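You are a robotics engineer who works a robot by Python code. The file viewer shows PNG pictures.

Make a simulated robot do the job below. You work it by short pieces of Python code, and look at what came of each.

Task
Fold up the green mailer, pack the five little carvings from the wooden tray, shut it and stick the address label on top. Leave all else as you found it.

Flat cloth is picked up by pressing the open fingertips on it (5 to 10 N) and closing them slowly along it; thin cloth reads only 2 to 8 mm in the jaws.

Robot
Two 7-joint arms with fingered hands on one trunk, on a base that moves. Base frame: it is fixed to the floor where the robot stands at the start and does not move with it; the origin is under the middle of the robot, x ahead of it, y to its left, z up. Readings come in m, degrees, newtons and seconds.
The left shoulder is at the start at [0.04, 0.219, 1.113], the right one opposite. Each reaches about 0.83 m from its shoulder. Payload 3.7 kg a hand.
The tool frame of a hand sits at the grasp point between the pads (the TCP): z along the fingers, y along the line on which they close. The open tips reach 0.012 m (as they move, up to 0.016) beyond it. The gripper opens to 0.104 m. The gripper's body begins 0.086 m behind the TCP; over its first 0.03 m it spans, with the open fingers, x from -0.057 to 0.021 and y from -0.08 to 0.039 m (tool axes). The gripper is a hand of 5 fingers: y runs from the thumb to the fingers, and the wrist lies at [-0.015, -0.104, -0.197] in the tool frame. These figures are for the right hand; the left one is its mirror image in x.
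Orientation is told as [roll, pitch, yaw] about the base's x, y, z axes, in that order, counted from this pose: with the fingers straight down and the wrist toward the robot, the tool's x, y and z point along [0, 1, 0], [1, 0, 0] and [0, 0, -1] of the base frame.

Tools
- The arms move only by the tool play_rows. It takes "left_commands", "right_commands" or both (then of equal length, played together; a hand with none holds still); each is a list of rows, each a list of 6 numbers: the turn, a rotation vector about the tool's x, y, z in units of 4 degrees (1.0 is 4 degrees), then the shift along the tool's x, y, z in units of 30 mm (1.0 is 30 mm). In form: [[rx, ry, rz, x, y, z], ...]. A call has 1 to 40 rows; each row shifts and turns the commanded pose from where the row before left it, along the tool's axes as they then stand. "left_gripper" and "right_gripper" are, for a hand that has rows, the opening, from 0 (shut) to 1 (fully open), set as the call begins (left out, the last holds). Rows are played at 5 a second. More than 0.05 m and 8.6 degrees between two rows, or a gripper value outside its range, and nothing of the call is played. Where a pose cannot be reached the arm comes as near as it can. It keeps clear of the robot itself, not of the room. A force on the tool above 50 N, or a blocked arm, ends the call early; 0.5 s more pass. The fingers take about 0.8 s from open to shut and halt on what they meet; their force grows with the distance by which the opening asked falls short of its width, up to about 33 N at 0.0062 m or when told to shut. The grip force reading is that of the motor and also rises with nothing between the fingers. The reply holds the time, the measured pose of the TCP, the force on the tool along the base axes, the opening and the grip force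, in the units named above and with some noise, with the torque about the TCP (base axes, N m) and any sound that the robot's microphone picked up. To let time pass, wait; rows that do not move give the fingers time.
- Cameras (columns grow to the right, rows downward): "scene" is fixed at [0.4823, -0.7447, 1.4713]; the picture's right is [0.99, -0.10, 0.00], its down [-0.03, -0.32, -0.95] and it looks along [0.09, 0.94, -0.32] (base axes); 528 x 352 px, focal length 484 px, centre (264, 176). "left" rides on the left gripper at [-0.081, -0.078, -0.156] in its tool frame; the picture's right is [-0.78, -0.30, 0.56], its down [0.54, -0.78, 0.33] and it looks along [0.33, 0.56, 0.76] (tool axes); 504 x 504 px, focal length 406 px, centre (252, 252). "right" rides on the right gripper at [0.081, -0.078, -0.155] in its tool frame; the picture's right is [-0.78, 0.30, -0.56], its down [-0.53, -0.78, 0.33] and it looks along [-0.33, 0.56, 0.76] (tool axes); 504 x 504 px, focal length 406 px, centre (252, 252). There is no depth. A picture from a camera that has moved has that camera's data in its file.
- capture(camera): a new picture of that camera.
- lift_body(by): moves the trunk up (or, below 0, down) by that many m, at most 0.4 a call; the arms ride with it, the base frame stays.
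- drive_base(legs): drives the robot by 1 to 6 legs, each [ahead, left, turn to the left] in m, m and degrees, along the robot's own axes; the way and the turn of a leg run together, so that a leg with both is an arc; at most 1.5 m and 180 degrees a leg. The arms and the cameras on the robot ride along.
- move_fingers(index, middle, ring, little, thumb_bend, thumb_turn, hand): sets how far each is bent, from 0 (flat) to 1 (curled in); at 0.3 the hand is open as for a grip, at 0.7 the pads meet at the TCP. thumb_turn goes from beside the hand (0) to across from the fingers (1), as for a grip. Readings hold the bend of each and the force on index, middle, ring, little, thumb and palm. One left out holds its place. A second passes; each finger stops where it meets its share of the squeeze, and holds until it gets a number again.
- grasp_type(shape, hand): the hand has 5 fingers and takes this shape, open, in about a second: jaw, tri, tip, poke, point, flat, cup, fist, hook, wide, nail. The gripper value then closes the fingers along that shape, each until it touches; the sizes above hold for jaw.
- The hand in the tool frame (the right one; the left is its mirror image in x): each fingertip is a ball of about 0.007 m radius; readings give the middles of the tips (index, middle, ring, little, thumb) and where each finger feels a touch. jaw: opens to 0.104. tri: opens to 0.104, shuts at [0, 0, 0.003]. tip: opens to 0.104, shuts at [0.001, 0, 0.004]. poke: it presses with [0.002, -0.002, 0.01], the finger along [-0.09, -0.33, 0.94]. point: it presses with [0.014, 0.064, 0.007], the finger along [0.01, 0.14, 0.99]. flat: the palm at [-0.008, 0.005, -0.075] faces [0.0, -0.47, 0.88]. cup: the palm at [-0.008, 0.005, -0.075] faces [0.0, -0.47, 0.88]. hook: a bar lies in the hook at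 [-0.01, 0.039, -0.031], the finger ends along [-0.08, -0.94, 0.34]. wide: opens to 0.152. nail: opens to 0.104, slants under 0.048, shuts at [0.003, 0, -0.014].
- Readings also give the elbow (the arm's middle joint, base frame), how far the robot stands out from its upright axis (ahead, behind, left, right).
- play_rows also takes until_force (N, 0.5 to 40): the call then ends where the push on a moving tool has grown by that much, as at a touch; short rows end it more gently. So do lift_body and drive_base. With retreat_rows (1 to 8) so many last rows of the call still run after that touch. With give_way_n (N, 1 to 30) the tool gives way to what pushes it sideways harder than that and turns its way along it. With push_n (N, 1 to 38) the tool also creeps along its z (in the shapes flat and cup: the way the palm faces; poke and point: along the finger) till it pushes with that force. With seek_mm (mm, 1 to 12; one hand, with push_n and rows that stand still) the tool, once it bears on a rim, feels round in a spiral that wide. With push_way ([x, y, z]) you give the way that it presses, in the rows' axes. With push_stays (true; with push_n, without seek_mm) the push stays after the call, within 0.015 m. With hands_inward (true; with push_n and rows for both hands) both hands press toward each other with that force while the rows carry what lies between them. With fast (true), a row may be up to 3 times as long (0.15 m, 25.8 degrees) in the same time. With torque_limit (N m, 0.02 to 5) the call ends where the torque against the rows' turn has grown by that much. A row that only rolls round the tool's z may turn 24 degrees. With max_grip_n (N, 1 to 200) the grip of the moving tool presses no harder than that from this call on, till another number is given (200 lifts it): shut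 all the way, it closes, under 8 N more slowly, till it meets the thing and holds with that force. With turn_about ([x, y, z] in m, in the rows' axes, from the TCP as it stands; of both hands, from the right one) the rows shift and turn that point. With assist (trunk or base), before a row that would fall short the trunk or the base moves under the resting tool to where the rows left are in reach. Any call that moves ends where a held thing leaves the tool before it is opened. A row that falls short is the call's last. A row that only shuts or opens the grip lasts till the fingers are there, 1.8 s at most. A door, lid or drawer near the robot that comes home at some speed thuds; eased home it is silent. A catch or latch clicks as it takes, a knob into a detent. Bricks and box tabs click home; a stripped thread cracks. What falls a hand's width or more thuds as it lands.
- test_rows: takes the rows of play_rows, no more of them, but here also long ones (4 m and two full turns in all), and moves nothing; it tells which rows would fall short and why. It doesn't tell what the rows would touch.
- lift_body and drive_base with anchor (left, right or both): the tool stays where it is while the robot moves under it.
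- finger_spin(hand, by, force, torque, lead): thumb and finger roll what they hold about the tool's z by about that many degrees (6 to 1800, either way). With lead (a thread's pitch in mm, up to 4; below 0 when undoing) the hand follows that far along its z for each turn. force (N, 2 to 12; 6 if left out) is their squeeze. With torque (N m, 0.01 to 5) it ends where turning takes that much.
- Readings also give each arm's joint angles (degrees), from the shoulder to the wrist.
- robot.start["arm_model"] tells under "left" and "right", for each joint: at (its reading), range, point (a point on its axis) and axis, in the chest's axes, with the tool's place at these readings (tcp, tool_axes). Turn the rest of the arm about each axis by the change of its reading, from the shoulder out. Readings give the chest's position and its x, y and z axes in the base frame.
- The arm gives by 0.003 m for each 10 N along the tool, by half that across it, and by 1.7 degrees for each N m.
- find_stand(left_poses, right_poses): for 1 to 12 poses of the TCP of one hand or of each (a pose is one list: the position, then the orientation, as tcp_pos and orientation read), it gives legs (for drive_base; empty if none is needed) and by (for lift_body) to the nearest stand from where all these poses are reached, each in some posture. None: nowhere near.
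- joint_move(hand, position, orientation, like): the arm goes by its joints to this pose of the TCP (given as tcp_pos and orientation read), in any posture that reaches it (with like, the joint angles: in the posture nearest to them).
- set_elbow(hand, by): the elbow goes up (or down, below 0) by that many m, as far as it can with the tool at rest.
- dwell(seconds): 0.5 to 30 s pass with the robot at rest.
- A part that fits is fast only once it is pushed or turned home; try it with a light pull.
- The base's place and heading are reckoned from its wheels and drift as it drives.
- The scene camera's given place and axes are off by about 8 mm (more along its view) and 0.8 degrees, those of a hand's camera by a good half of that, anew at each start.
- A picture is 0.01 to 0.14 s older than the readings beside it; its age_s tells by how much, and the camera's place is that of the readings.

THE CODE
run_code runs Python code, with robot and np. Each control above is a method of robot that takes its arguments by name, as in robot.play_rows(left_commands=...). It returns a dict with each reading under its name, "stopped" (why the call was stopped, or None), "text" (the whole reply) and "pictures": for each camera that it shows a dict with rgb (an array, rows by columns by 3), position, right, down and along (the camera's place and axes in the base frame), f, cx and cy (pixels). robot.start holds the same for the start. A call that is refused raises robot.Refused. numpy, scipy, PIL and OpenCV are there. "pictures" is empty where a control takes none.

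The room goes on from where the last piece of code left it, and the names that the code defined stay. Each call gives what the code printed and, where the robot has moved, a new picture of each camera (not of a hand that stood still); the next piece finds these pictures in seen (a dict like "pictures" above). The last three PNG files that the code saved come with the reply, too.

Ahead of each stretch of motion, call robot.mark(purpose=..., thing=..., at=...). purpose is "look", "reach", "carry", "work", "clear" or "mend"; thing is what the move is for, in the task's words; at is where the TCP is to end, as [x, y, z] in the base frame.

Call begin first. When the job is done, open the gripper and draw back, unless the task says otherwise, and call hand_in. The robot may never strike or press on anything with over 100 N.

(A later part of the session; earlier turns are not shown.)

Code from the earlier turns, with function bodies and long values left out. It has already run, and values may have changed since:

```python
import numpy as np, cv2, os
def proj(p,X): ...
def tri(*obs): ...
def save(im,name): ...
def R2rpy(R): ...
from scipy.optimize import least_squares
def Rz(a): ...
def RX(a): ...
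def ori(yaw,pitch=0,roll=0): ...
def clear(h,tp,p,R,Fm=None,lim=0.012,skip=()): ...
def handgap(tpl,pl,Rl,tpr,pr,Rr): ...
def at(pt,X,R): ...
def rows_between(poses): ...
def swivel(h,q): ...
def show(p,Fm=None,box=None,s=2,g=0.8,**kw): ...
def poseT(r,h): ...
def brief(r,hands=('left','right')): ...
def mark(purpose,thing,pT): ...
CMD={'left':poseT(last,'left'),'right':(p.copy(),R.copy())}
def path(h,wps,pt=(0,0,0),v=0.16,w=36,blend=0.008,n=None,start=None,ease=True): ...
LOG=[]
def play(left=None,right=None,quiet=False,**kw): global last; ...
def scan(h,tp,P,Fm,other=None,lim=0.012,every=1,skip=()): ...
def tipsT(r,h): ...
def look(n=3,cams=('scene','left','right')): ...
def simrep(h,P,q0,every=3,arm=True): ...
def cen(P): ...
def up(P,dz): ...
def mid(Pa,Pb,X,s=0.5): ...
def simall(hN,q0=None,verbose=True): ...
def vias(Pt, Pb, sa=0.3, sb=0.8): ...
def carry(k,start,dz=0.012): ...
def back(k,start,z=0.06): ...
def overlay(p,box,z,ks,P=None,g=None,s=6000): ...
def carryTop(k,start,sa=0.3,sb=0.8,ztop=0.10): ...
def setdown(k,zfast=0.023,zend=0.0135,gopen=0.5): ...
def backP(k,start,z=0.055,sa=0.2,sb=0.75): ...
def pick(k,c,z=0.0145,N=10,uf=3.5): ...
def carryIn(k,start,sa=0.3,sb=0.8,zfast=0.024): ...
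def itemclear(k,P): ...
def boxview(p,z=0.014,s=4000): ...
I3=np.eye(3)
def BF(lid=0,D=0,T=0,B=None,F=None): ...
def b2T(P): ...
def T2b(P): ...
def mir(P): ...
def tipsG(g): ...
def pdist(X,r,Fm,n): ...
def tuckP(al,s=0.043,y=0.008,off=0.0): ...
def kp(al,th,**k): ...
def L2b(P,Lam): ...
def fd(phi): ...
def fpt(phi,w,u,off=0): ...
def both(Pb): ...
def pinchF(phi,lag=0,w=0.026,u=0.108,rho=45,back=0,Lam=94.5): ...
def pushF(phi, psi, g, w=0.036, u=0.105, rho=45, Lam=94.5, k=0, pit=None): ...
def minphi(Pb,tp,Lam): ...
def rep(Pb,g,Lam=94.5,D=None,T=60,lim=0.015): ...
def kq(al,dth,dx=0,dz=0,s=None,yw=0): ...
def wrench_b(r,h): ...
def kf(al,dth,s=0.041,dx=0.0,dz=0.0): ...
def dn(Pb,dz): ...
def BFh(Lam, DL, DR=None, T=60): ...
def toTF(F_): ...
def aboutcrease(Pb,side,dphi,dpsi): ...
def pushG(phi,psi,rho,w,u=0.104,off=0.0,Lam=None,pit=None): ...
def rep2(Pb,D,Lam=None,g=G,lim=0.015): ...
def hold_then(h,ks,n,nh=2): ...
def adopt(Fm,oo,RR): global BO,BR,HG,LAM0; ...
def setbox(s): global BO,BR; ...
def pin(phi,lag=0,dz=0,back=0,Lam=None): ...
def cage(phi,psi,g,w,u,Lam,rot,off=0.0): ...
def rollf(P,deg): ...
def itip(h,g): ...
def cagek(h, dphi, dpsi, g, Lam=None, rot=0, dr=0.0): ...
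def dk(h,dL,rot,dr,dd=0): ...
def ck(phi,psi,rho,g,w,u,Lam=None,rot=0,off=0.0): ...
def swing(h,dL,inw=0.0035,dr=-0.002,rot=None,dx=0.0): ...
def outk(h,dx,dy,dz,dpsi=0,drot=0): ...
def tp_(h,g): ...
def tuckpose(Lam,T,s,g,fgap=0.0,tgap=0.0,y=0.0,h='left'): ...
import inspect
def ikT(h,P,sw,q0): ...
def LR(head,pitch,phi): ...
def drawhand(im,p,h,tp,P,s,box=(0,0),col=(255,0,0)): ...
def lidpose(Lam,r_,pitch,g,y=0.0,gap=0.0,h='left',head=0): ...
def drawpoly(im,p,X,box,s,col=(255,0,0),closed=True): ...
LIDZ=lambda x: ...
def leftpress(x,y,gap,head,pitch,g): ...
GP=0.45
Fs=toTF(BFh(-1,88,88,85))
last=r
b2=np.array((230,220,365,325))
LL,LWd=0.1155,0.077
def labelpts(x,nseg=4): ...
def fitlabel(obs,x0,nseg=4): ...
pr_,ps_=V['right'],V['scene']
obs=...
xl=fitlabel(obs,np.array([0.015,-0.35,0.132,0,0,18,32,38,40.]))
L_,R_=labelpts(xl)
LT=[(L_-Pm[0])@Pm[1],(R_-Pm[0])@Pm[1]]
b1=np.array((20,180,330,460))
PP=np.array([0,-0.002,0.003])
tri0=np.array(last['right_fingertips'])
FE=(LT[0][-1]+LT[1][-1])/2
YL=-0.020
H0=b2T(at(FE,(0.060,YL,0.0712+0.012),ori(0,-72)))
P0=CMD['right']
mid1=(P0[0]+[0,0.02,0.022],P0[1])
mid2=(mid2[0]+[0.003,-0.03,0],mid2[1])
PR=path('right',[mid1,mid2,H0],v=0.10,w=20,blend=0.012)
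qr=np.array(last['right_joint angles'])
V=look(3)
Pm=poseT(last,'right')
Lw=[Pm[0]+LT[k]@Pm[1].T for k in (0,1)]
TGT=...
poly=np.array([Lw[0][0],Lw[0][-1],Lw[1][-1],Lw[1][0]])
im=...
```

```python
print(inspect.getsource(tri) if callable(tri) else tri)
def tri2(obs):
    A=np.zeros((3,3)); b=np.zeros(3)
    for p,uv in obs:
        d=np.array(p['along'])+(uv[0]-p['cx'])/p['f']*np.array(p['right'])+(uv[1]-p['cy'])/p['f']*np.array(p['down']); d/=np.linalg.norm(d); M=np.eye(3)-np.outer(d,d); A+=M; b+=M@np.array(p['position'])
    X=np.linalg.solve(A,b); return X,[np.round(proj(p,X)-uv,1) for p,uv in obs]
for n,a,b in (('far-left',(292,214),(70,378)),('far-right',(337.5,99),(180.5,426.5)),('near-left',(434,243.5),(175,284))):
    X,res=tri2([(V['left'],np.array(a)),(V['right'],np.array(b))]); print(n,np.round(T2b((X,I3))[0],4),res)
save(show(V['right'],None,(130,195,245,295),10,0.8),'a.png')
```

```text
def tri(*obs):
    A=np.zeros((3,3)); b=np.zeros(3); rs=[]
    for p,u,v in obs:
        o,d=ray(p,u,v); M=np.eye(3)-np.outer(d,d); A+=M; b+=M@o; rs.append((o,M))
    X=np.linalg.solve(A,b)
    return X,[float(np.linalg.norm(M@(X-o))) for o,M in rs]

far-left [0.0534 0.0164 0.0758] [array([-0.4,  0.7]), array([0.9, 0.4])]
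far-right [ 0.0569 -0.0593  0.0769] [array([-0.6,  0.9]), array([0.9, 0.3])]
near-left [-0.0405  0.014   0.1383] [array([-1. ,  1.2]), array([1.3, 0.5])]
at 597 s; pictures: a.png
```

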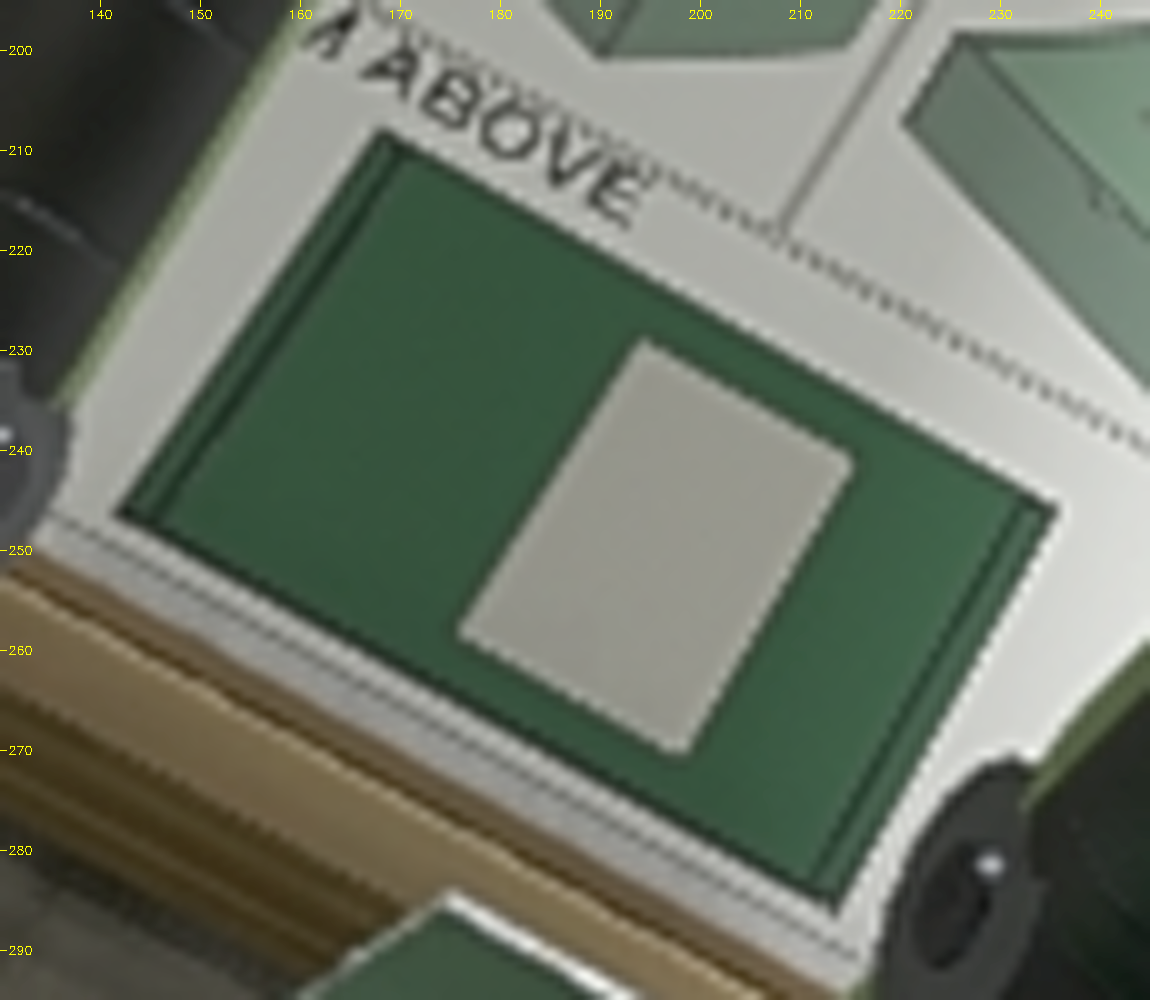

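```python
src=np.float32([(168,207.7),(236,245.8),(213.6,286.6),(141.4,246.6)]); dst=np.float32([(0.0775,0.1185),(0.0775,-0.1185),(-0.0775,-0.1185),(-0.0775,0.1185)])
Hm=cv2.getPerspectiveTransform(src,dst); q_=cv2.perspectiveTransform(np.float32([[(194.2,228.6),(215.5,241),(198.3,270.9),(175.6,258.3)]]),Hm)[0]; print(np.round(q_,4),q_.mean(0))
print(T2b(poseT(last,'right'))[0], T2b(CMD['right'])[0])
def rpinch(x,y,z,pitch=-72,head=0): return b2T(at(PP,(x,y,z),ori(head,pitch)))
cur=T2b((CMD['right'][0]+CMD['right'][1]@PP,I3))[0]; print('pinch now',cur)
hd=-2.0
KR=[rpinch(cur[0]+0.004,YL+0.0025,cur[2]-0.005,-72,hd),rpinch(cur[0]-0.003,YL+0.003,0.113,-72,hd),rpinch(cur[0]-0.0095,YL+0.003,0.094,-71,hd)]
PR=path('right',KR,v=0.025,blend=0.003); print(len(PR))
scan('right',tri0,PR,Fs,other=(tp_('left',GP),CMD['left']),lim=0.02,every=2)
Qr=simrep('right',PR,np.array(last['right_joint angles']))
```

```text
[[ 0.0586  0.0176]
 [ 0.0571 -0.0569]
 [-0.0575 -0.0575]
 [-0.0575  0.0178]] [ 0.0002 -0.0197]
[-0.0328 -0.0207  0.1393] [-0.0309 -0.0205  0.1392]
pinch now [-0.0286 -0.0205  0.1364]
13
   row 10 lid:thumb 17 T:thumb 19 
   row 12 F:thumb 16 lid:thumb 13 T:thumb 15 
   0 [41, 8, -82, 89, -68, -79, 96] m 31 err 5 ('table', 68, array([-0.17, -0.51,  0.12]))
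   3 [41, 6, -82, 85, -69, -80, 96] m 29 err 0 ('table', 63, array([-0.17, -0.49,  0.12]))
   6 [40, 5, -83, 84, -70, -81, 98] m 28 err 0 ('table', 56, array([-0.18, -0.49,  0.12]))
   9 [39, 5, -84, 82, -71, -81, 99] m 28 err 0 ('table', 52, array([-0.18, -0.49,  0.11]))
   12 [38, 5, -84, 82, -71, -81, 100] m 28 err 0 ('table', 50, array([-0.18, -0.49,  0.11]))
   12 [38, 5, -84, 82, -71, -81, 100] m 28 err 0 ('table', 50, array([-0.18, -0.49,  0.11]))
at 597 s; pictures: none, as the robot has not moved
```

```python
yy=-0.0165
KR=[rpinch(-0.0262,yy,0.1325,-72,hd),rpinch(-0.0350,yy,0.113,-72,hd),rpinch(-0.0400,yy,0.094,-71,hd)]
PR=path('right',KR,v=0.025,blend=0.002); print(len(PR))
mark('carry','address label',KR[-1][0])
r=play(right=PR,until_force=5); print(wrench_b(r,'right'))
V=look(3)
TGT=np.array([b2T((np.array(x),I3))[0] for x in [(-0.0575,YL+0.038,0.069),(0.058,YL+0.038,0.071),(0.058,YL-0.038,0.071),(-0.0575,YL-0.038,0.069)]])
def shots():
    for c,bb,s,n in (('left',np.array((200,0,504,330)),3,'a.png'),('right',np.array((0,200,330,504)),3,'b.png'),('scene',np.array((195,180,325,295)),9,'c.png')):
        im=show(V[c],None,bb,s,0.8); drawpoly(im,V[c],TGT,bb,s,(255,255,0)); save(im,n)
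shots()
```

```text
13
t 600.1 stopped: None
  right T [ 0.0152 -0.1308  0.0968] [ -0.  -70.8  15.4] F [-0.4 -0.2 -0.3] w 0.0 gf 7.1 ff [2.8, 2.1, 0.0, 0.1, 5.3, 0.0] q [38, 6, -85, 83, -71, -82, 100] elb [-0.18 -0.49  0.12]
  > right_touch: [[0.0082, -0.002, 0.0036], [-0.0099, -0.0015, 0.0027], -, -, [0.0, -0.0019, 0.0037]]
  > right joints allow a turn about the tool's z of: [40.0, -180.0]
  off plan right [ 0.  -1.6 -0.5] 0.2
(array([-0.4125, -0.0994, -0.3   ]), array([ 0.0104,  0.0171, -0.03  ]), array([-0.0426, -0.018 ,  0.0963]))
at 600 s; pictures: scene, right, a.png, b.png, c.png
```

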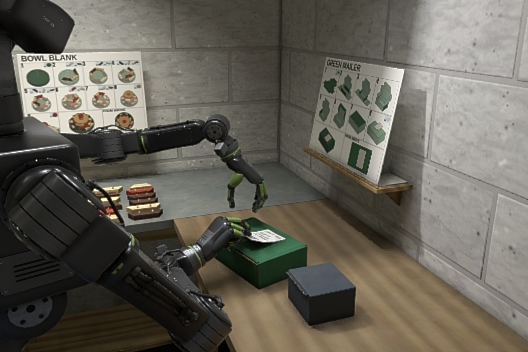

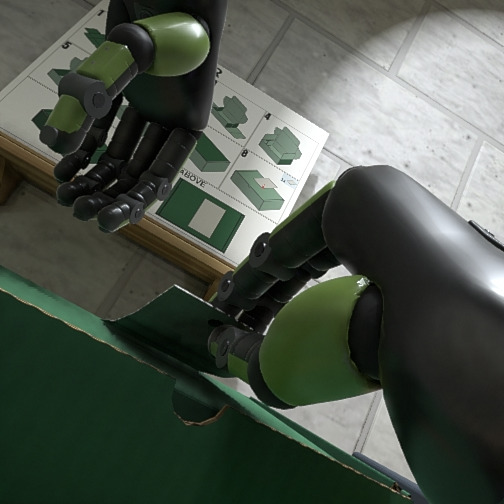

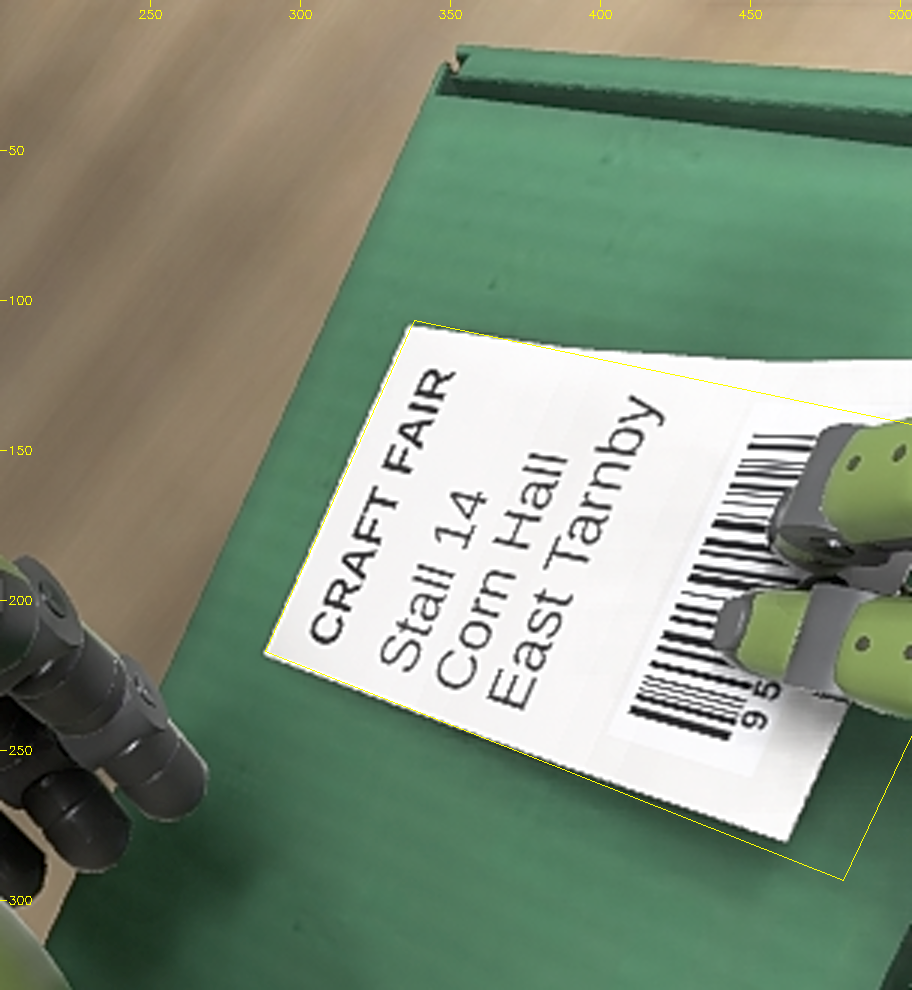

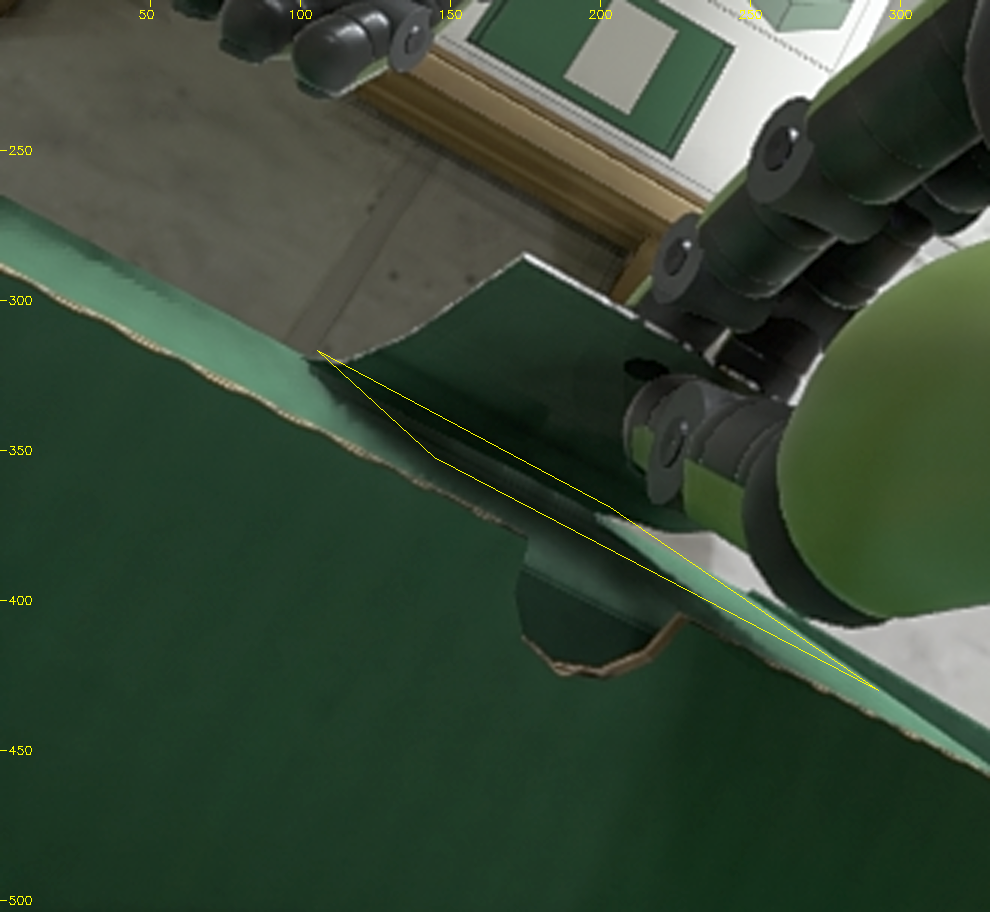

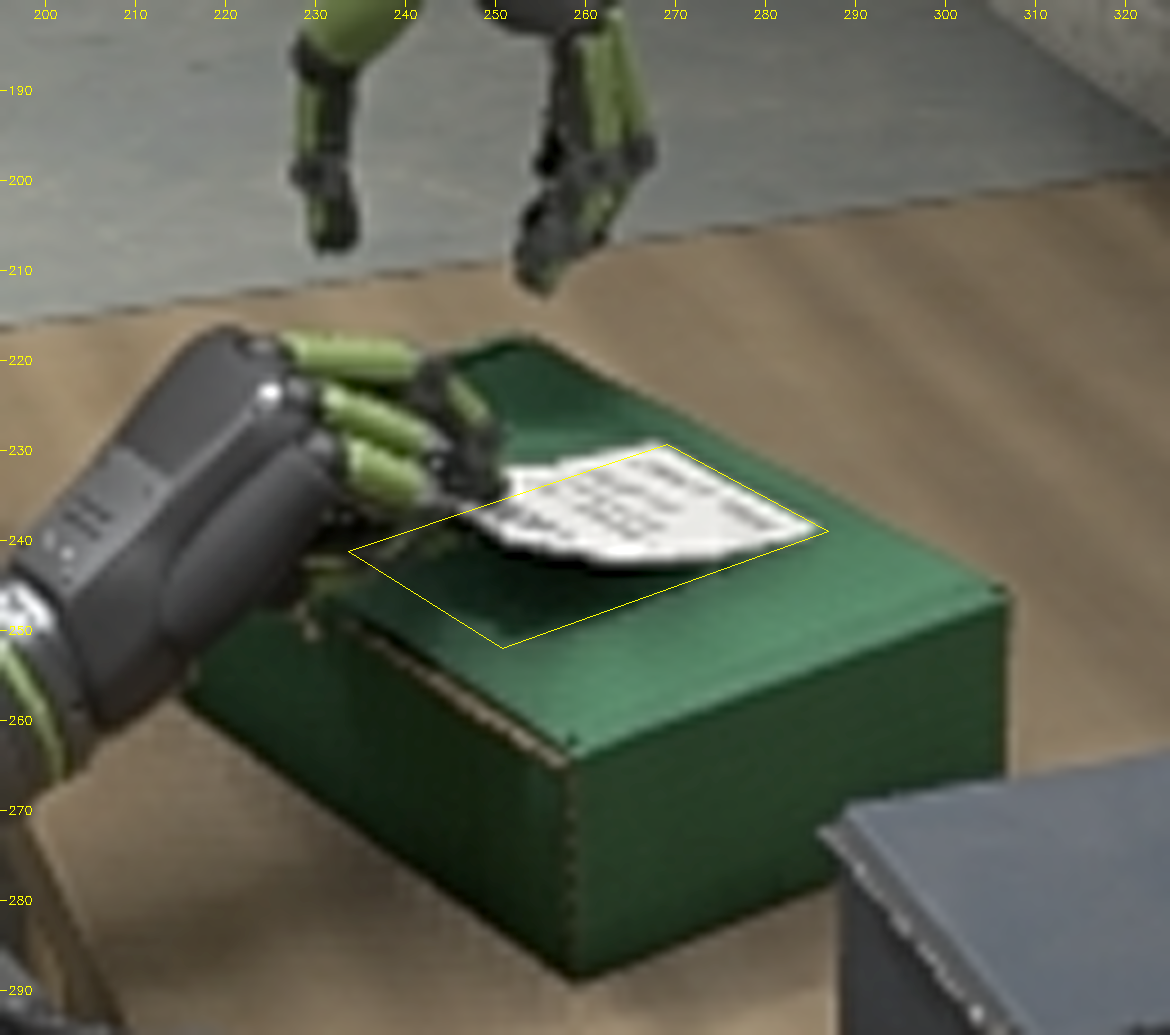

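```python
A1=leftpress(0.043,YL+0.02,0.022,-35,10,GP); A2=leftpress(0.043,YL,0.006,-35,10,GP); A3=leftpress(0.043,YL,-0.008,-35,10,GP)
PL=path('left',[A1,A2],v=0.08,blend=0.008); print(len(PL))
scan('left',tp_('left',GP),PL,None,other=(tri0,CMD['right']),lim=0.02,every=2)
mark('reach','address label',A2[0])
r=play(left=PL,quiet=True)
mark('work','address label',leftpress(0.043,YL,0,-35,10,GP)[0])
r=play(left=path('left',[A3],n=7,ease=False),until_force=7); print(wrench_b(r,'left')); brief(r,('right',))
V=look(3); shots()
```

```text
9
   row 6  (29, 'thumb', 'index')
   row 8  (21, 'thumb', 'index')
t 604.1 stopped: stopped in row 7 (left hand): the force on the tool changed by as much as was asked; the commanded pose now lies on the row's line, as far along as the tool got
  left T [ 0.0707 -0.1009  0.0866] [ -0.4  10.  -17.8] F [0.6 0.2 2.7] w 0.0452 gf 0.0 ff [1.5, 0.1, 0.1, 0.1, 0.5, 0.0] q [71, 22, -69, 72, 63, -70, 12] elb [-0.26  0.06  0.27]
  > left_touch: [[-0.0096, 0.0326, 0.0124], -, -, -, [-0.004, -0.0365, 0.0118]]
  > right_touch: [[0.0082, -0.002, 0.0033], [-0.0089, -0.0009, 0.0036], -, -, [-0.0001, -0.0014, 0.0043]]
  > left joints allow a turn about the tool's z of: [50.0, -110.0]
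  > stopped in row 7 (left hand): the force on the tool changed by as much as was asked; the commanded pose now lies on the row's line, as far along as the tool got
  off plan left [ 1.8 -0.1  7.2] 0.4
(array([ 0.5831, -0.005 ,  2.7   ]), array([0.0137, 0.0033, 0.01  ]), array([ 0.0193, -0.0059,  0.0861]))
t 604.1 stopped: stopped in row 7 (left hand): the force on the tool changed by as much as was asked; the commanded pose now lies on the row's line, as far along as the tool got
  right T [ 0.0153 -0.131   0.0967] [  0.  -70.8  15.3] F [ 0.8 -0.4 -1. ] w 0.0 gf 6.7 ff [2.8, 2.4, 0.1, 0.0, 5.6, 0.0] q [38, 6, -85, 83, -71, -82, 100] elb [-0.18 -0.49  0.12]
  > left_touch: [[-0.0096, 0.0326, 0.0124], -, -, -, [-0.004, -0.0365, 0.0118]]
  > right_touch: [[0.0082, -0.002, 0.0033], [-0.0089, -0.0009, 0.0036], -, -, [-0.0001, -0.0014, 0.0043]]
  > left joints allow a turn about the tool's z of: [50.0, -110.0]
  > stopped in row 7 (left hand): the force on the tool changed by as much as was asked; the commanded pose now lies on the row's line, as far along as the tool got
at 604 s; pictures: scene, left, a.png, b.png, c.png
```

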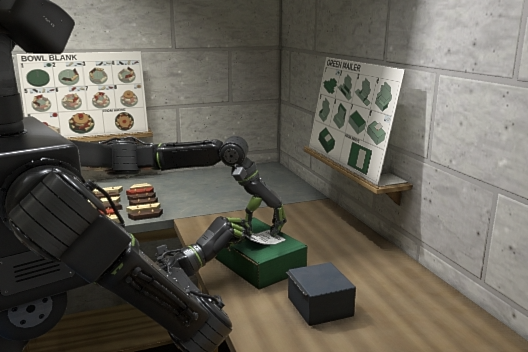

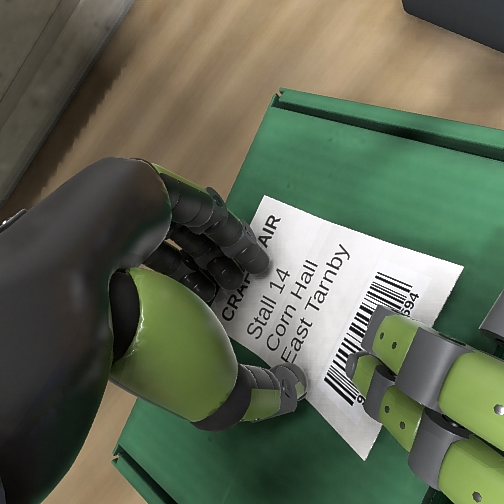

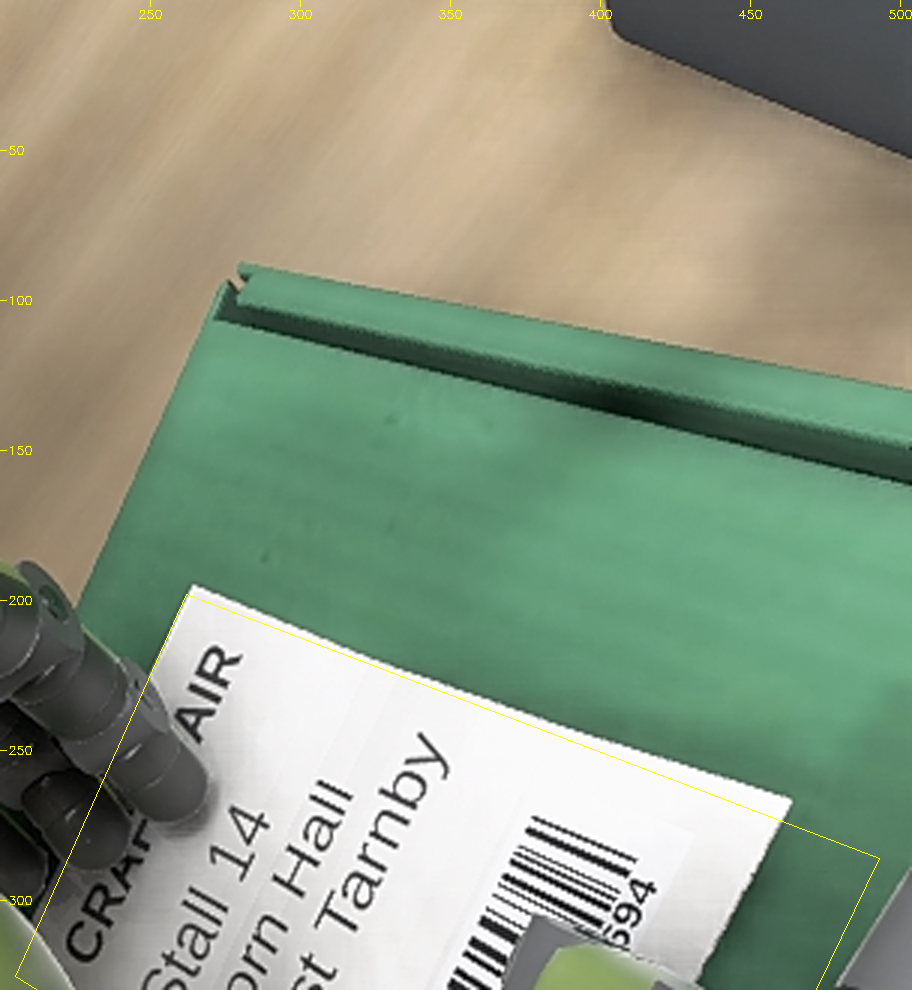

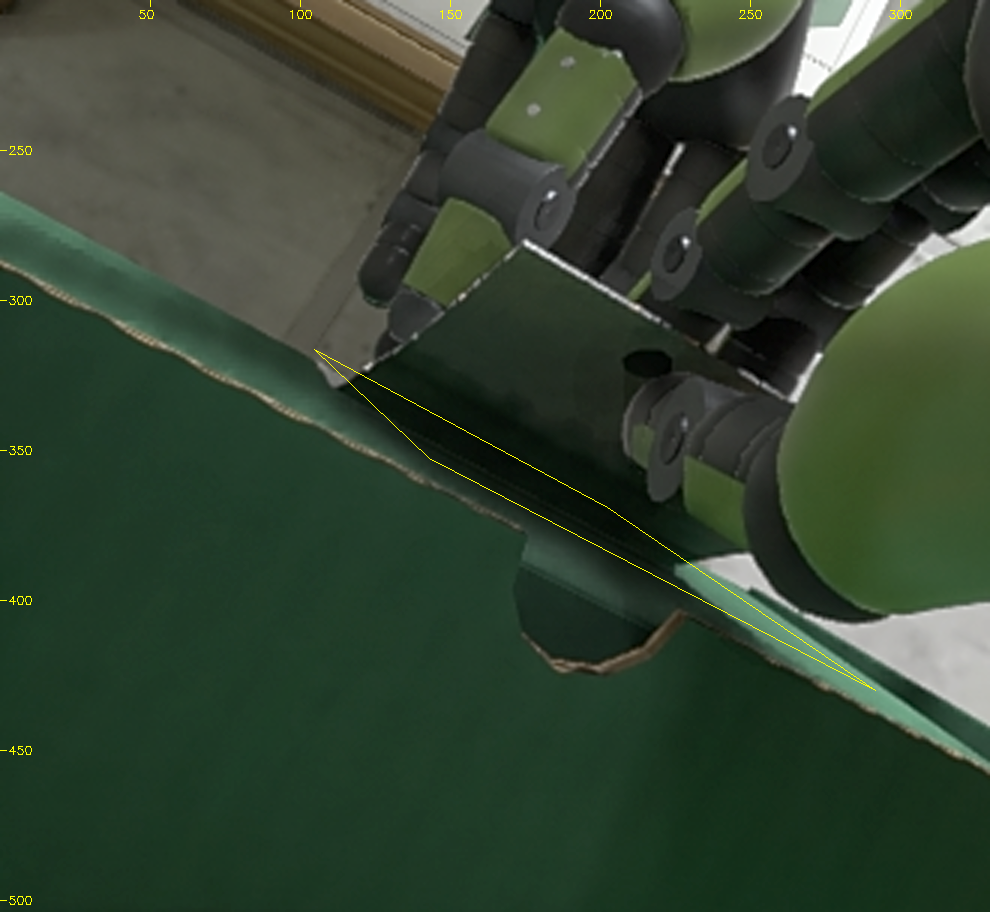

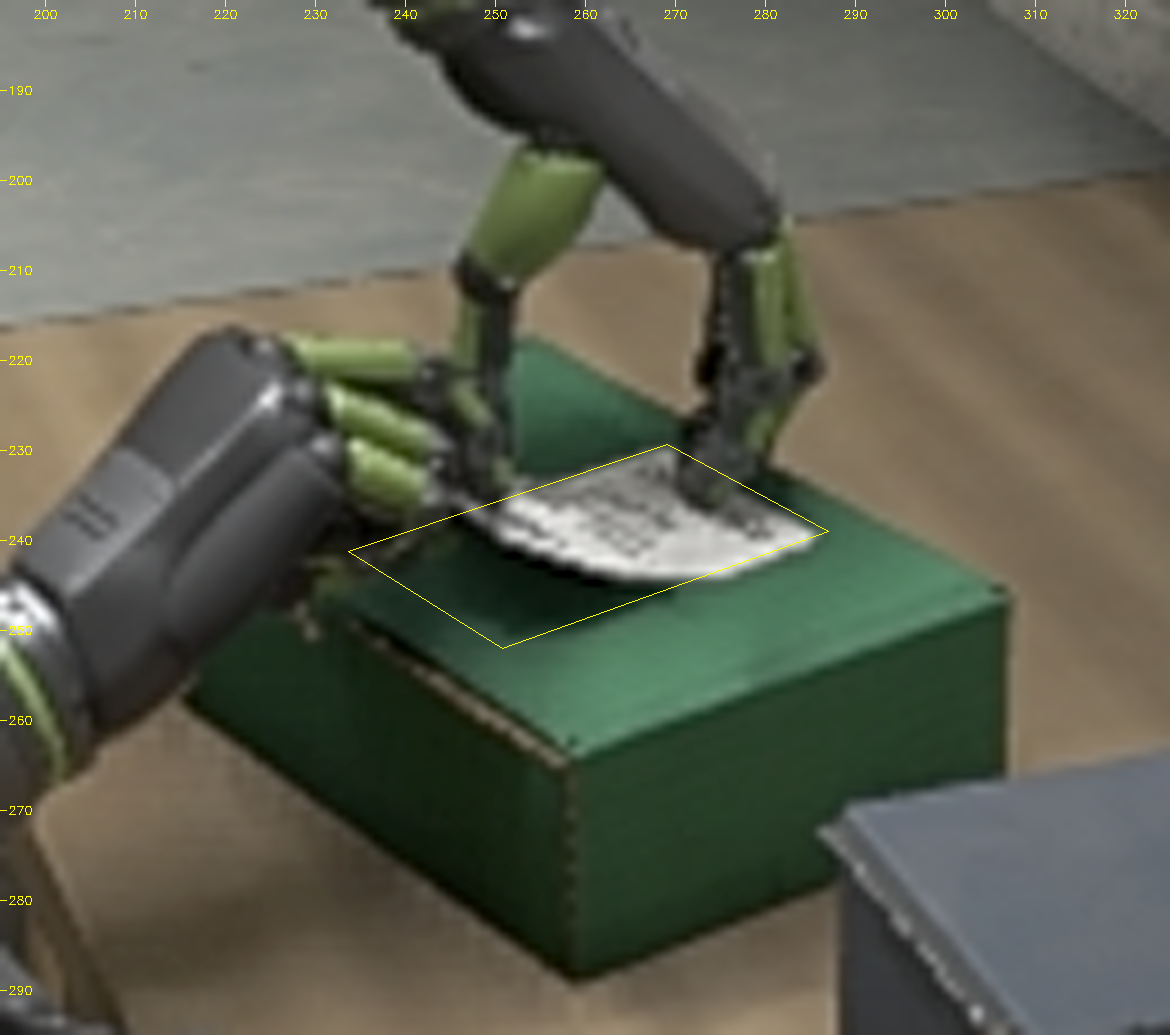

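```python
k=0
for r_ in LOG:
    if r_.get('right_shape')=='flat':
        k+=1
        if k%3==1: print(r_['time'],np.round(R2rpy(poseT(r_,'right')[1]),1),np.round(r_['right_force'],1),r_['right_finger forces'],np.round(tipsT(r_,'right')[:,2],4))
FLAT=np.array([[0.012,0.0959,-0.0239],[-0.0115,0.1039,-0.0171],[-0.0323,0.0963,-0.0245],[-0.0539,0.0748,-0.0351],[0.0399,0.0562,-0.0467]])
FC=np.array([-0.021,0.098,-0.022])
def flatpose(x,y,gap,head=15,pitch=-21):
    R=ori(head,pitch); zmin=((FLAT-FC)@R.T)[:,2].min()
    return b2T(at(FC,(x,y,LIDZ(x)+0.007+gap-zmin),R))
qr=np.array(last['right_joint angles']); ql=np.array(last['left_joint angles']); print('sw',swivel('right',qr),swivel('left',ql))
for head in (0,15,25):
    for x in (0.05,-0.055):
        P=flatpose(x,YL,0,head); b=T2b(P); print('head',head,'x',x,np.round((b[0]+FLAT@b[1].T)*1000).astype(int).tolist(),clear('right',FLAT,*P,Fs,0.012))
        q,c,m=ikT('right',P,52,qr); print('     ',np.round(q).astype(int).tolist(),round(c,3),round(m),[ (hl,handgap(tp_('left',GP),*leftpress(0.045,0.08,0,hl,10,GP),FLAT,*P)) for hl in (-35,-55,-75)])
for hl in (-35,-55,-75):
    q,c,m=ikT('left',leftpress(0.045,0.08,0,hl,10,GP),swivel('left',ql),ql); print(hl,np.round(q).astype(int).tolist(),round(c,3),round(m))
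```

```text
14.1 [  0.1 -11.9  44.8] [-0.8 -0.7 -0.2] [0.1, 0.0, 0.0, 0.0, 0.0, 0.0] [0.0799 0.0749 0.0805 0.0864 0.0941]
21.6 [ 0.  -7.8 40.1] [-2.4 -1.1 -2.3] [0.0, 0.0, 3.7, 0.0, 0.0, 0.1] [0.0551 0.0514 0.0582 0.0654 0.0723]
29.7 [-0.9 -8.4 49.3] [-2.4 -3.  13.4] [0.0, 0.0, 14.4, 0.0, 0.1, 0.0] [0.0621 0.0604 0.0649 0.0722 0.0784]
46.0 [  0.2 -19.8  41.1] [-0.7 -0.1  0.8] [0.0, 0.0, 0.0, 0.1, 0.0, 0.0] [0.0302 0.0304 0.0307 0.0347 0.0383]
63.5 [  0.2 -17.8  51.7] [0.2 0.3 0.9] [0.0, 0.0, 0.1, 0.1, 0.0, 0.1] [0.0472 0.0468 0.0477 0.0525 0.0569]
75.3 [  0.2 -17.8  51.7] [ 0.  -0.3  0.2] [0.1, 0.0, 0.0, 0.0, 0.1, 0.0] [0.048  0.0476 0.0485 0.0533 0.0577]
84.7 [ -0.1 -18.2  68.7] [-3.2 -7.6 12.6] [21.8, 0.1, 0.0, 0.0, 0.0, 0.0] [0.064  0.0518 0.0541 0.0636 0.0674]
93.8 [-0.3  0.3 98. ] [ 0.4 -2.   4.6] [0.1, 7.5, 0.1, 0.0, 0.1, 0.0] [0.0532 0.0482 0.0512 0.0652 0.0755]
109.8 [ 0.1 -2.8 79.9] [ 1.4  0.  -0.1] [0.1, 0.0, 0.0, 0.1, 0.0, 0.1] [0.0833 0.0789 0.0835 0.0938 0.1037]
125.1 [ 0.1 -2.8 79.9] [-0.1 -0.3  0.2] [0.0, 0.0, 0.0, 0.0, 0.0, 0.0] [0.0832 0.0788 0.0834 0.0937 0.1036]
142.3 [-0.1  5.  72.1] [ 0.4 -0.1 -0.4] [0.0, 0.0, 0.1, 0.0, 0.1, 0.1] [0.0319 0.0256 0.0313 0.0446 0.0568]
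sw 52.09306427500987 68.80303577827465
head 0 x 0.05 [[47, 13, 81], [57, -11, 78], [48, -31, 82], [24, -53, 84], [2, 41, 88]] lid:middle 0
      [48, 3, -74, 85, -9, -80, 75] 0.0 26 [(-35, (36, 'index', 'thumb')), (-55, (34, 'index', 'thumb')), (-75, (30, 'index', 'thumb'))]
head 0 x -0.055 [[-58, 13, 79], [-48, -11, 75], [-57, -31, 79], [-81, -53, 82], [-103, 41, 86]] F:little 7 lid:middle -0 T:index 6
      [44, 5, -84, 103, -14, -96, 82] 0.0 19 [(-35, (98, 'thumb', 'index')), (-55, (100, 'index', 'index')), (-75, (97, 'index', 'index'))]
head 15 x 0.05 [[39, 11, 81], [55, -9, 78], [51, -32, 82], [33, -59, 84], [-12, 26, 88]] lid:middle 0
      [45, 13, -70, 94, -3, -65, 62] 0.0 36 [(-35, (42, 'index', 'index')), (-55, (41, 'index', 'index')), (-75, (42, 'index', 'index'))]
head 15 x -0.055 [[-66, 11, 79], [-50, -9, 75], [-54, -32, 79], [-72, -59, 82], [-117, 26, 86]] F:little 9 lid:middle -0 T:index 3
      [40, 17, -79, 112, -11, -80, 70] 0.0 32 [(-35, (103, 'thumb', 'index')), (-55, (107, 'index', 'middle')), (-75, (104, 'index', 'middle'))]
head 25 x 0.05 [[34, 9, 81], [53, -8, 78], [53, -31, 82], [40, -61, 84], [-19, 15, 88]] lid:middle 0
      [43, 18, -65, 96, 6, -55, 49] 0.0 41 [(-35, (46, 'index', 'index')), (-55, (44, 'index', 'index')), (-75, (45, 'index', 'index'))]
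head 25 x -0.055 [[-71, 9, 79], [-52, -8, 75], [-52, -31, 79], [-65, -61, 82], [-124, 15, 86]] F:index 7 lid:middle -0 T:index 4
      [37, 23, -73, 115, -5, -67, 59] 0.0 29 [(-35, (108, 'thumb', 'index')), (-55, (108, 'index', 'middle')), (-75, (105, 'index', 'middle'))]
-35 [68, 34, -64, 75, 68, -71, 1] 0.0 44
-55 [71, 31, -64, 65, 81, -72, -27] 0.0 43
-75 [74, 26, -66, 50, 90, -78, -56] 0.0 37
at 604 s; pictures: none, as the robot has not moved
```

```python
W1=rpinch(-0.085,yy,0.096,-69,hd); W2=rpinch(-0.105,-0.03,0.112,-55,6)
PR=[CMD['right']]*3+path('right',[W1,W2],v=0.07,w=24,blend=0.006,pt=PP)[1:]
tri1=tri0.copy(); tri1[:2,1]+=0.008; tri1[4,1]-=0.006
scan('right',tri1,PR,Fs,other=(tp_('left',GP),CMD['left']),lim=0.008,every=2)
Qr=simrep('right',PR,qr,every=5)
Lh=up(CMD['left'],-0.001)
mark('clear','address label',W2[0])
r=play(right=PR,left=[CMD['left'],Lh],right_gripper=0.12,max_grip_n=200)
V=look(3); shots()
```

```text
row 0 lid:thumb 7 (19, 'thumb', 'index')
   row 2 lid:thumb 7 (19, 'thumb', 'index')
   0 [38, 6, -85, 83, -71, -82, 100] m 29 err 5 ('table', 51, array([-0.18, -0.5 ,  0.11]))
   5 [36, 6, -85, 87, -71, -84, 96] m 29 err 0 ('table', 75, array([-0.19, -0.5 ,  0.11]))
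   10 [36, 15, -82, 110, -54, -81, 82] m 34 err 0 ('table', 77, array([-0.18, -0.55,  0.11]))
   11 [36, 15, -82, 111, -52, -81, 81] m 33 err 0 ('table', 77, array([-0.18, -0.55,  0.11]))
t 607.5 stopped: None
  left T [ 0.0689 -0.0997  0.0864] [ -0.2   9.9 -17.7] F [1.4 0.3 0.7] w 0.0472 gf 0.1 ff [1.2, 0.0, 0.0, 0.0, 0.1, 0.0] q [71, 22, -69, 72, 63, -70, 12] elb [-0.26  0.06  0.27]
  right T [-0.0426 -0.1628  0.1163] [ -0.2 -54.6  23.4] F [-0.2  0.1  0.3] w 0.0135 gf 0.0 ff [0.0, 0.0, 0.0, 0.0, 0.7, 0.1] q [36, 16, -82, 112, -52, -80, 81] elb [-0.18 -0.55  0.11]
  > left_touch: [[-0.0103, 0.0318, 0.0115], -, -, -, -]
  > right_touch: [-, -, -, -, [0.0, -0.0088, 0.0018]]
  > left joints allow a turn about the tool's z of: [50.0, -110.0]
  > right joints allow a turn about the tool's z of: [60.0, -140.0]
  off plan left [-1.8  1.2  0.8] 0.2
  off plan right [-0.6 -1.4  0.5] 0.4
at 608 s; pictures: scene, right, a.png, b.png, c.png
```

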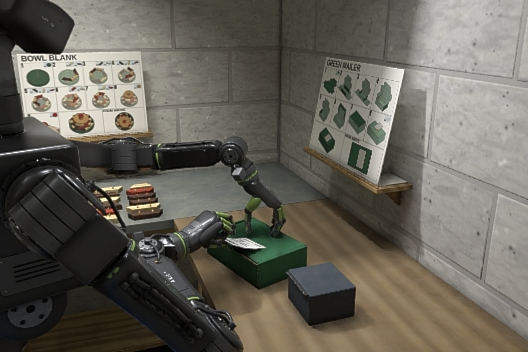

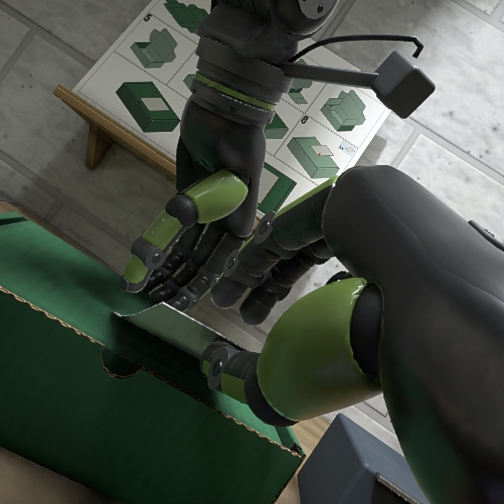

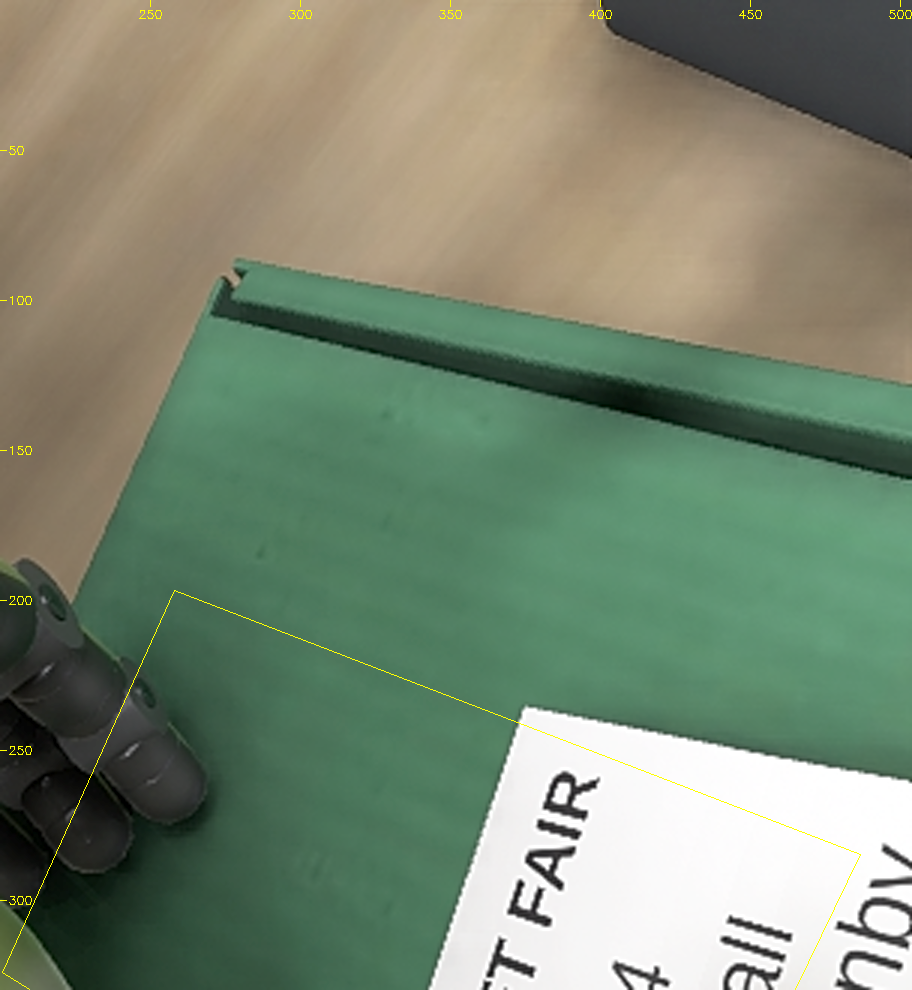

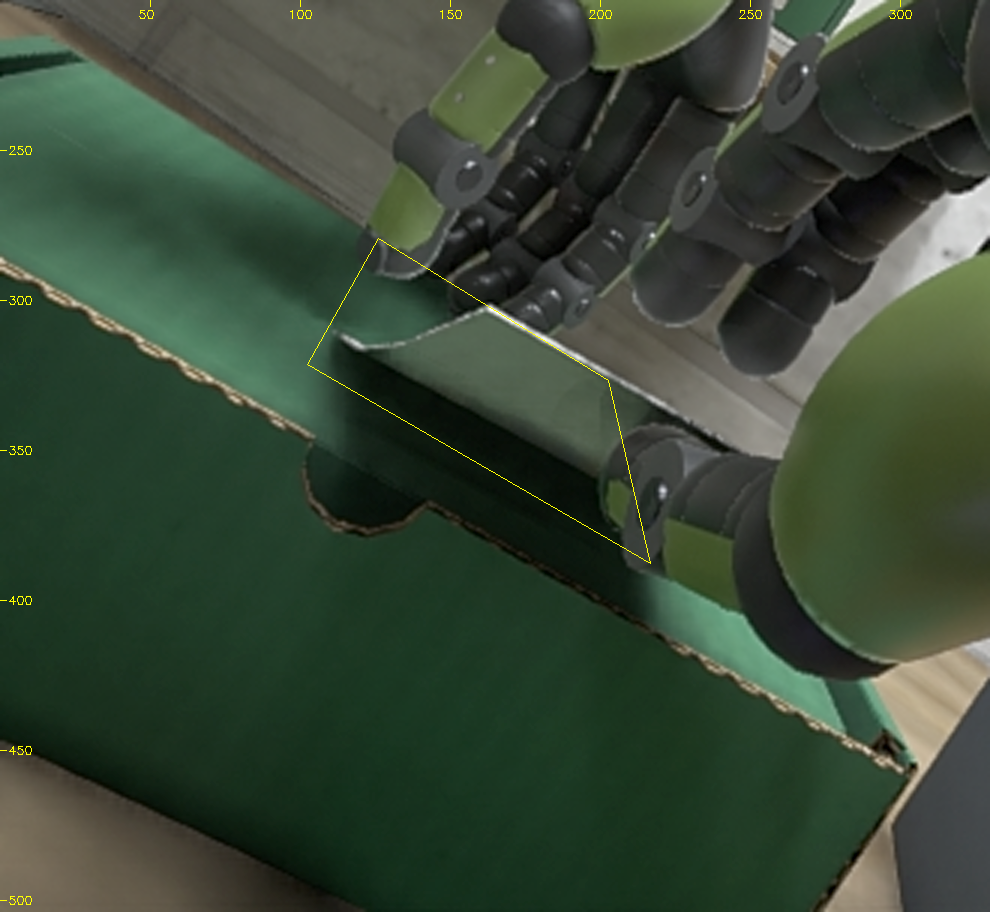

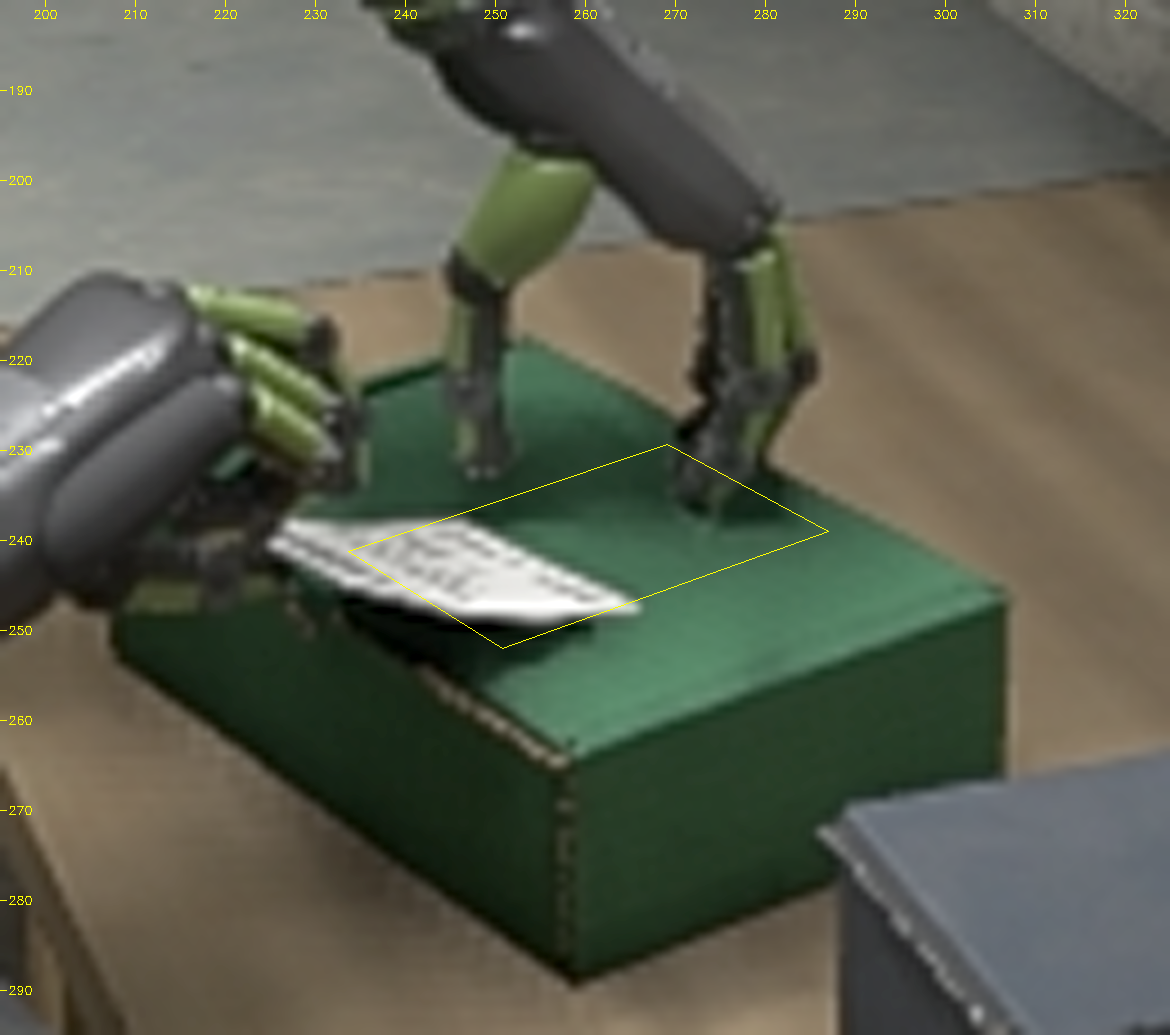

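```python
print(last['text'])
save(show(V['left'],None,None,2),'a.png'); save(show(V['right'],None,(90,260,300,420),6,0.6),'b.png')
```

```text
time: 607.5
left_tcp_pos: [0.5989, 0.4329, 0.9388]
left_orientation: [-0.2, 9.9, -3.5]
left_force: [1.3, 0.6, 0.7]
left_ft_torque: [0.02, -0.04, 0.0]
left_grip_width: 0.0472
left_grasp_force: 0.1
left_shape: jaw
left_bend: [0.52, 0.52, 0.52, 0.52, 0.5, 1.0]
left_finger forces: [1.2, 0.0, 0.0, 0.0, 0.1, 0.0]
left_fingertips: [[-0.006, 0.0312, 0.005], [0.0111, 0.0296, 0.0044], [0.0274, 0.0304, 0.0014], [0.0432, 0.0328, -0.0115], [0.0001, -0.0318, 0.0026]]
left_touch: [[-0.0103, 0.0318, 0.0115], -, -, -, -]
left_joint angles: [70.7, 22.0, -68.8, 72.4, 63.2, -70.3, 12.1]
left_elbow: [0.2411, 0.5075, 1.1248]
right_tcp_pos: [0.5062, 0.3445, 0.9687]
right_orientation: [-0.2, -54.6, 37.6]
right_force: [-0.2, 0.1, 0.3]
right_ft_torque: [-0.01, 0.01, 0.0]
right_grip_width: 0.0135
right_grasp_force: 0.0
right_shape: tri
right_bend: [0.65, 0.65, 0.95, 0.97, 0.64, 1.0]
right_finger forces: [0.0, 0.0, 0.0, 0.0, 0.7, 0.1]
right_fingertips: [[0.0096, 0.0128, 0.0037], [-0.0092, 0.0125, 0.0038], [-0.0251, -0.0072, -0.0553], [-0.036, -0.0091, -0.0609], [-0.0001, -0.0158, 0.0032]]
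right_touch: [-, -, -, -, [0.0, -0.0088, 0.0018]]
right_joint angles: [35.6, 15.9, -81.8, 111.6, -52.4, -80.3, 80.9]
right_elbow: [0.465, -0.0686, 0.9663]
left joints allow a turn about the tool's z of: [50.0, -110.0]
right joints allow a turn about the tool's z of: [60.0, -140.0]
trunk travel left (down, up): [-0.454, 0.018]
robot x, y, heading: [0.1258, 0.0633, 31.1]
stands out: [0.669, 0.303, 0.398, 0.344]
chest position: [0.1289, 0.0662, 1.216]
chest axes: [[0.8579, 0.5139, -0.0027], [-0.5139, 0.8579, -0.0004], [0.0021, 0.0017, 1.0]]
at 608 s; pictures: a.png, b.png
```

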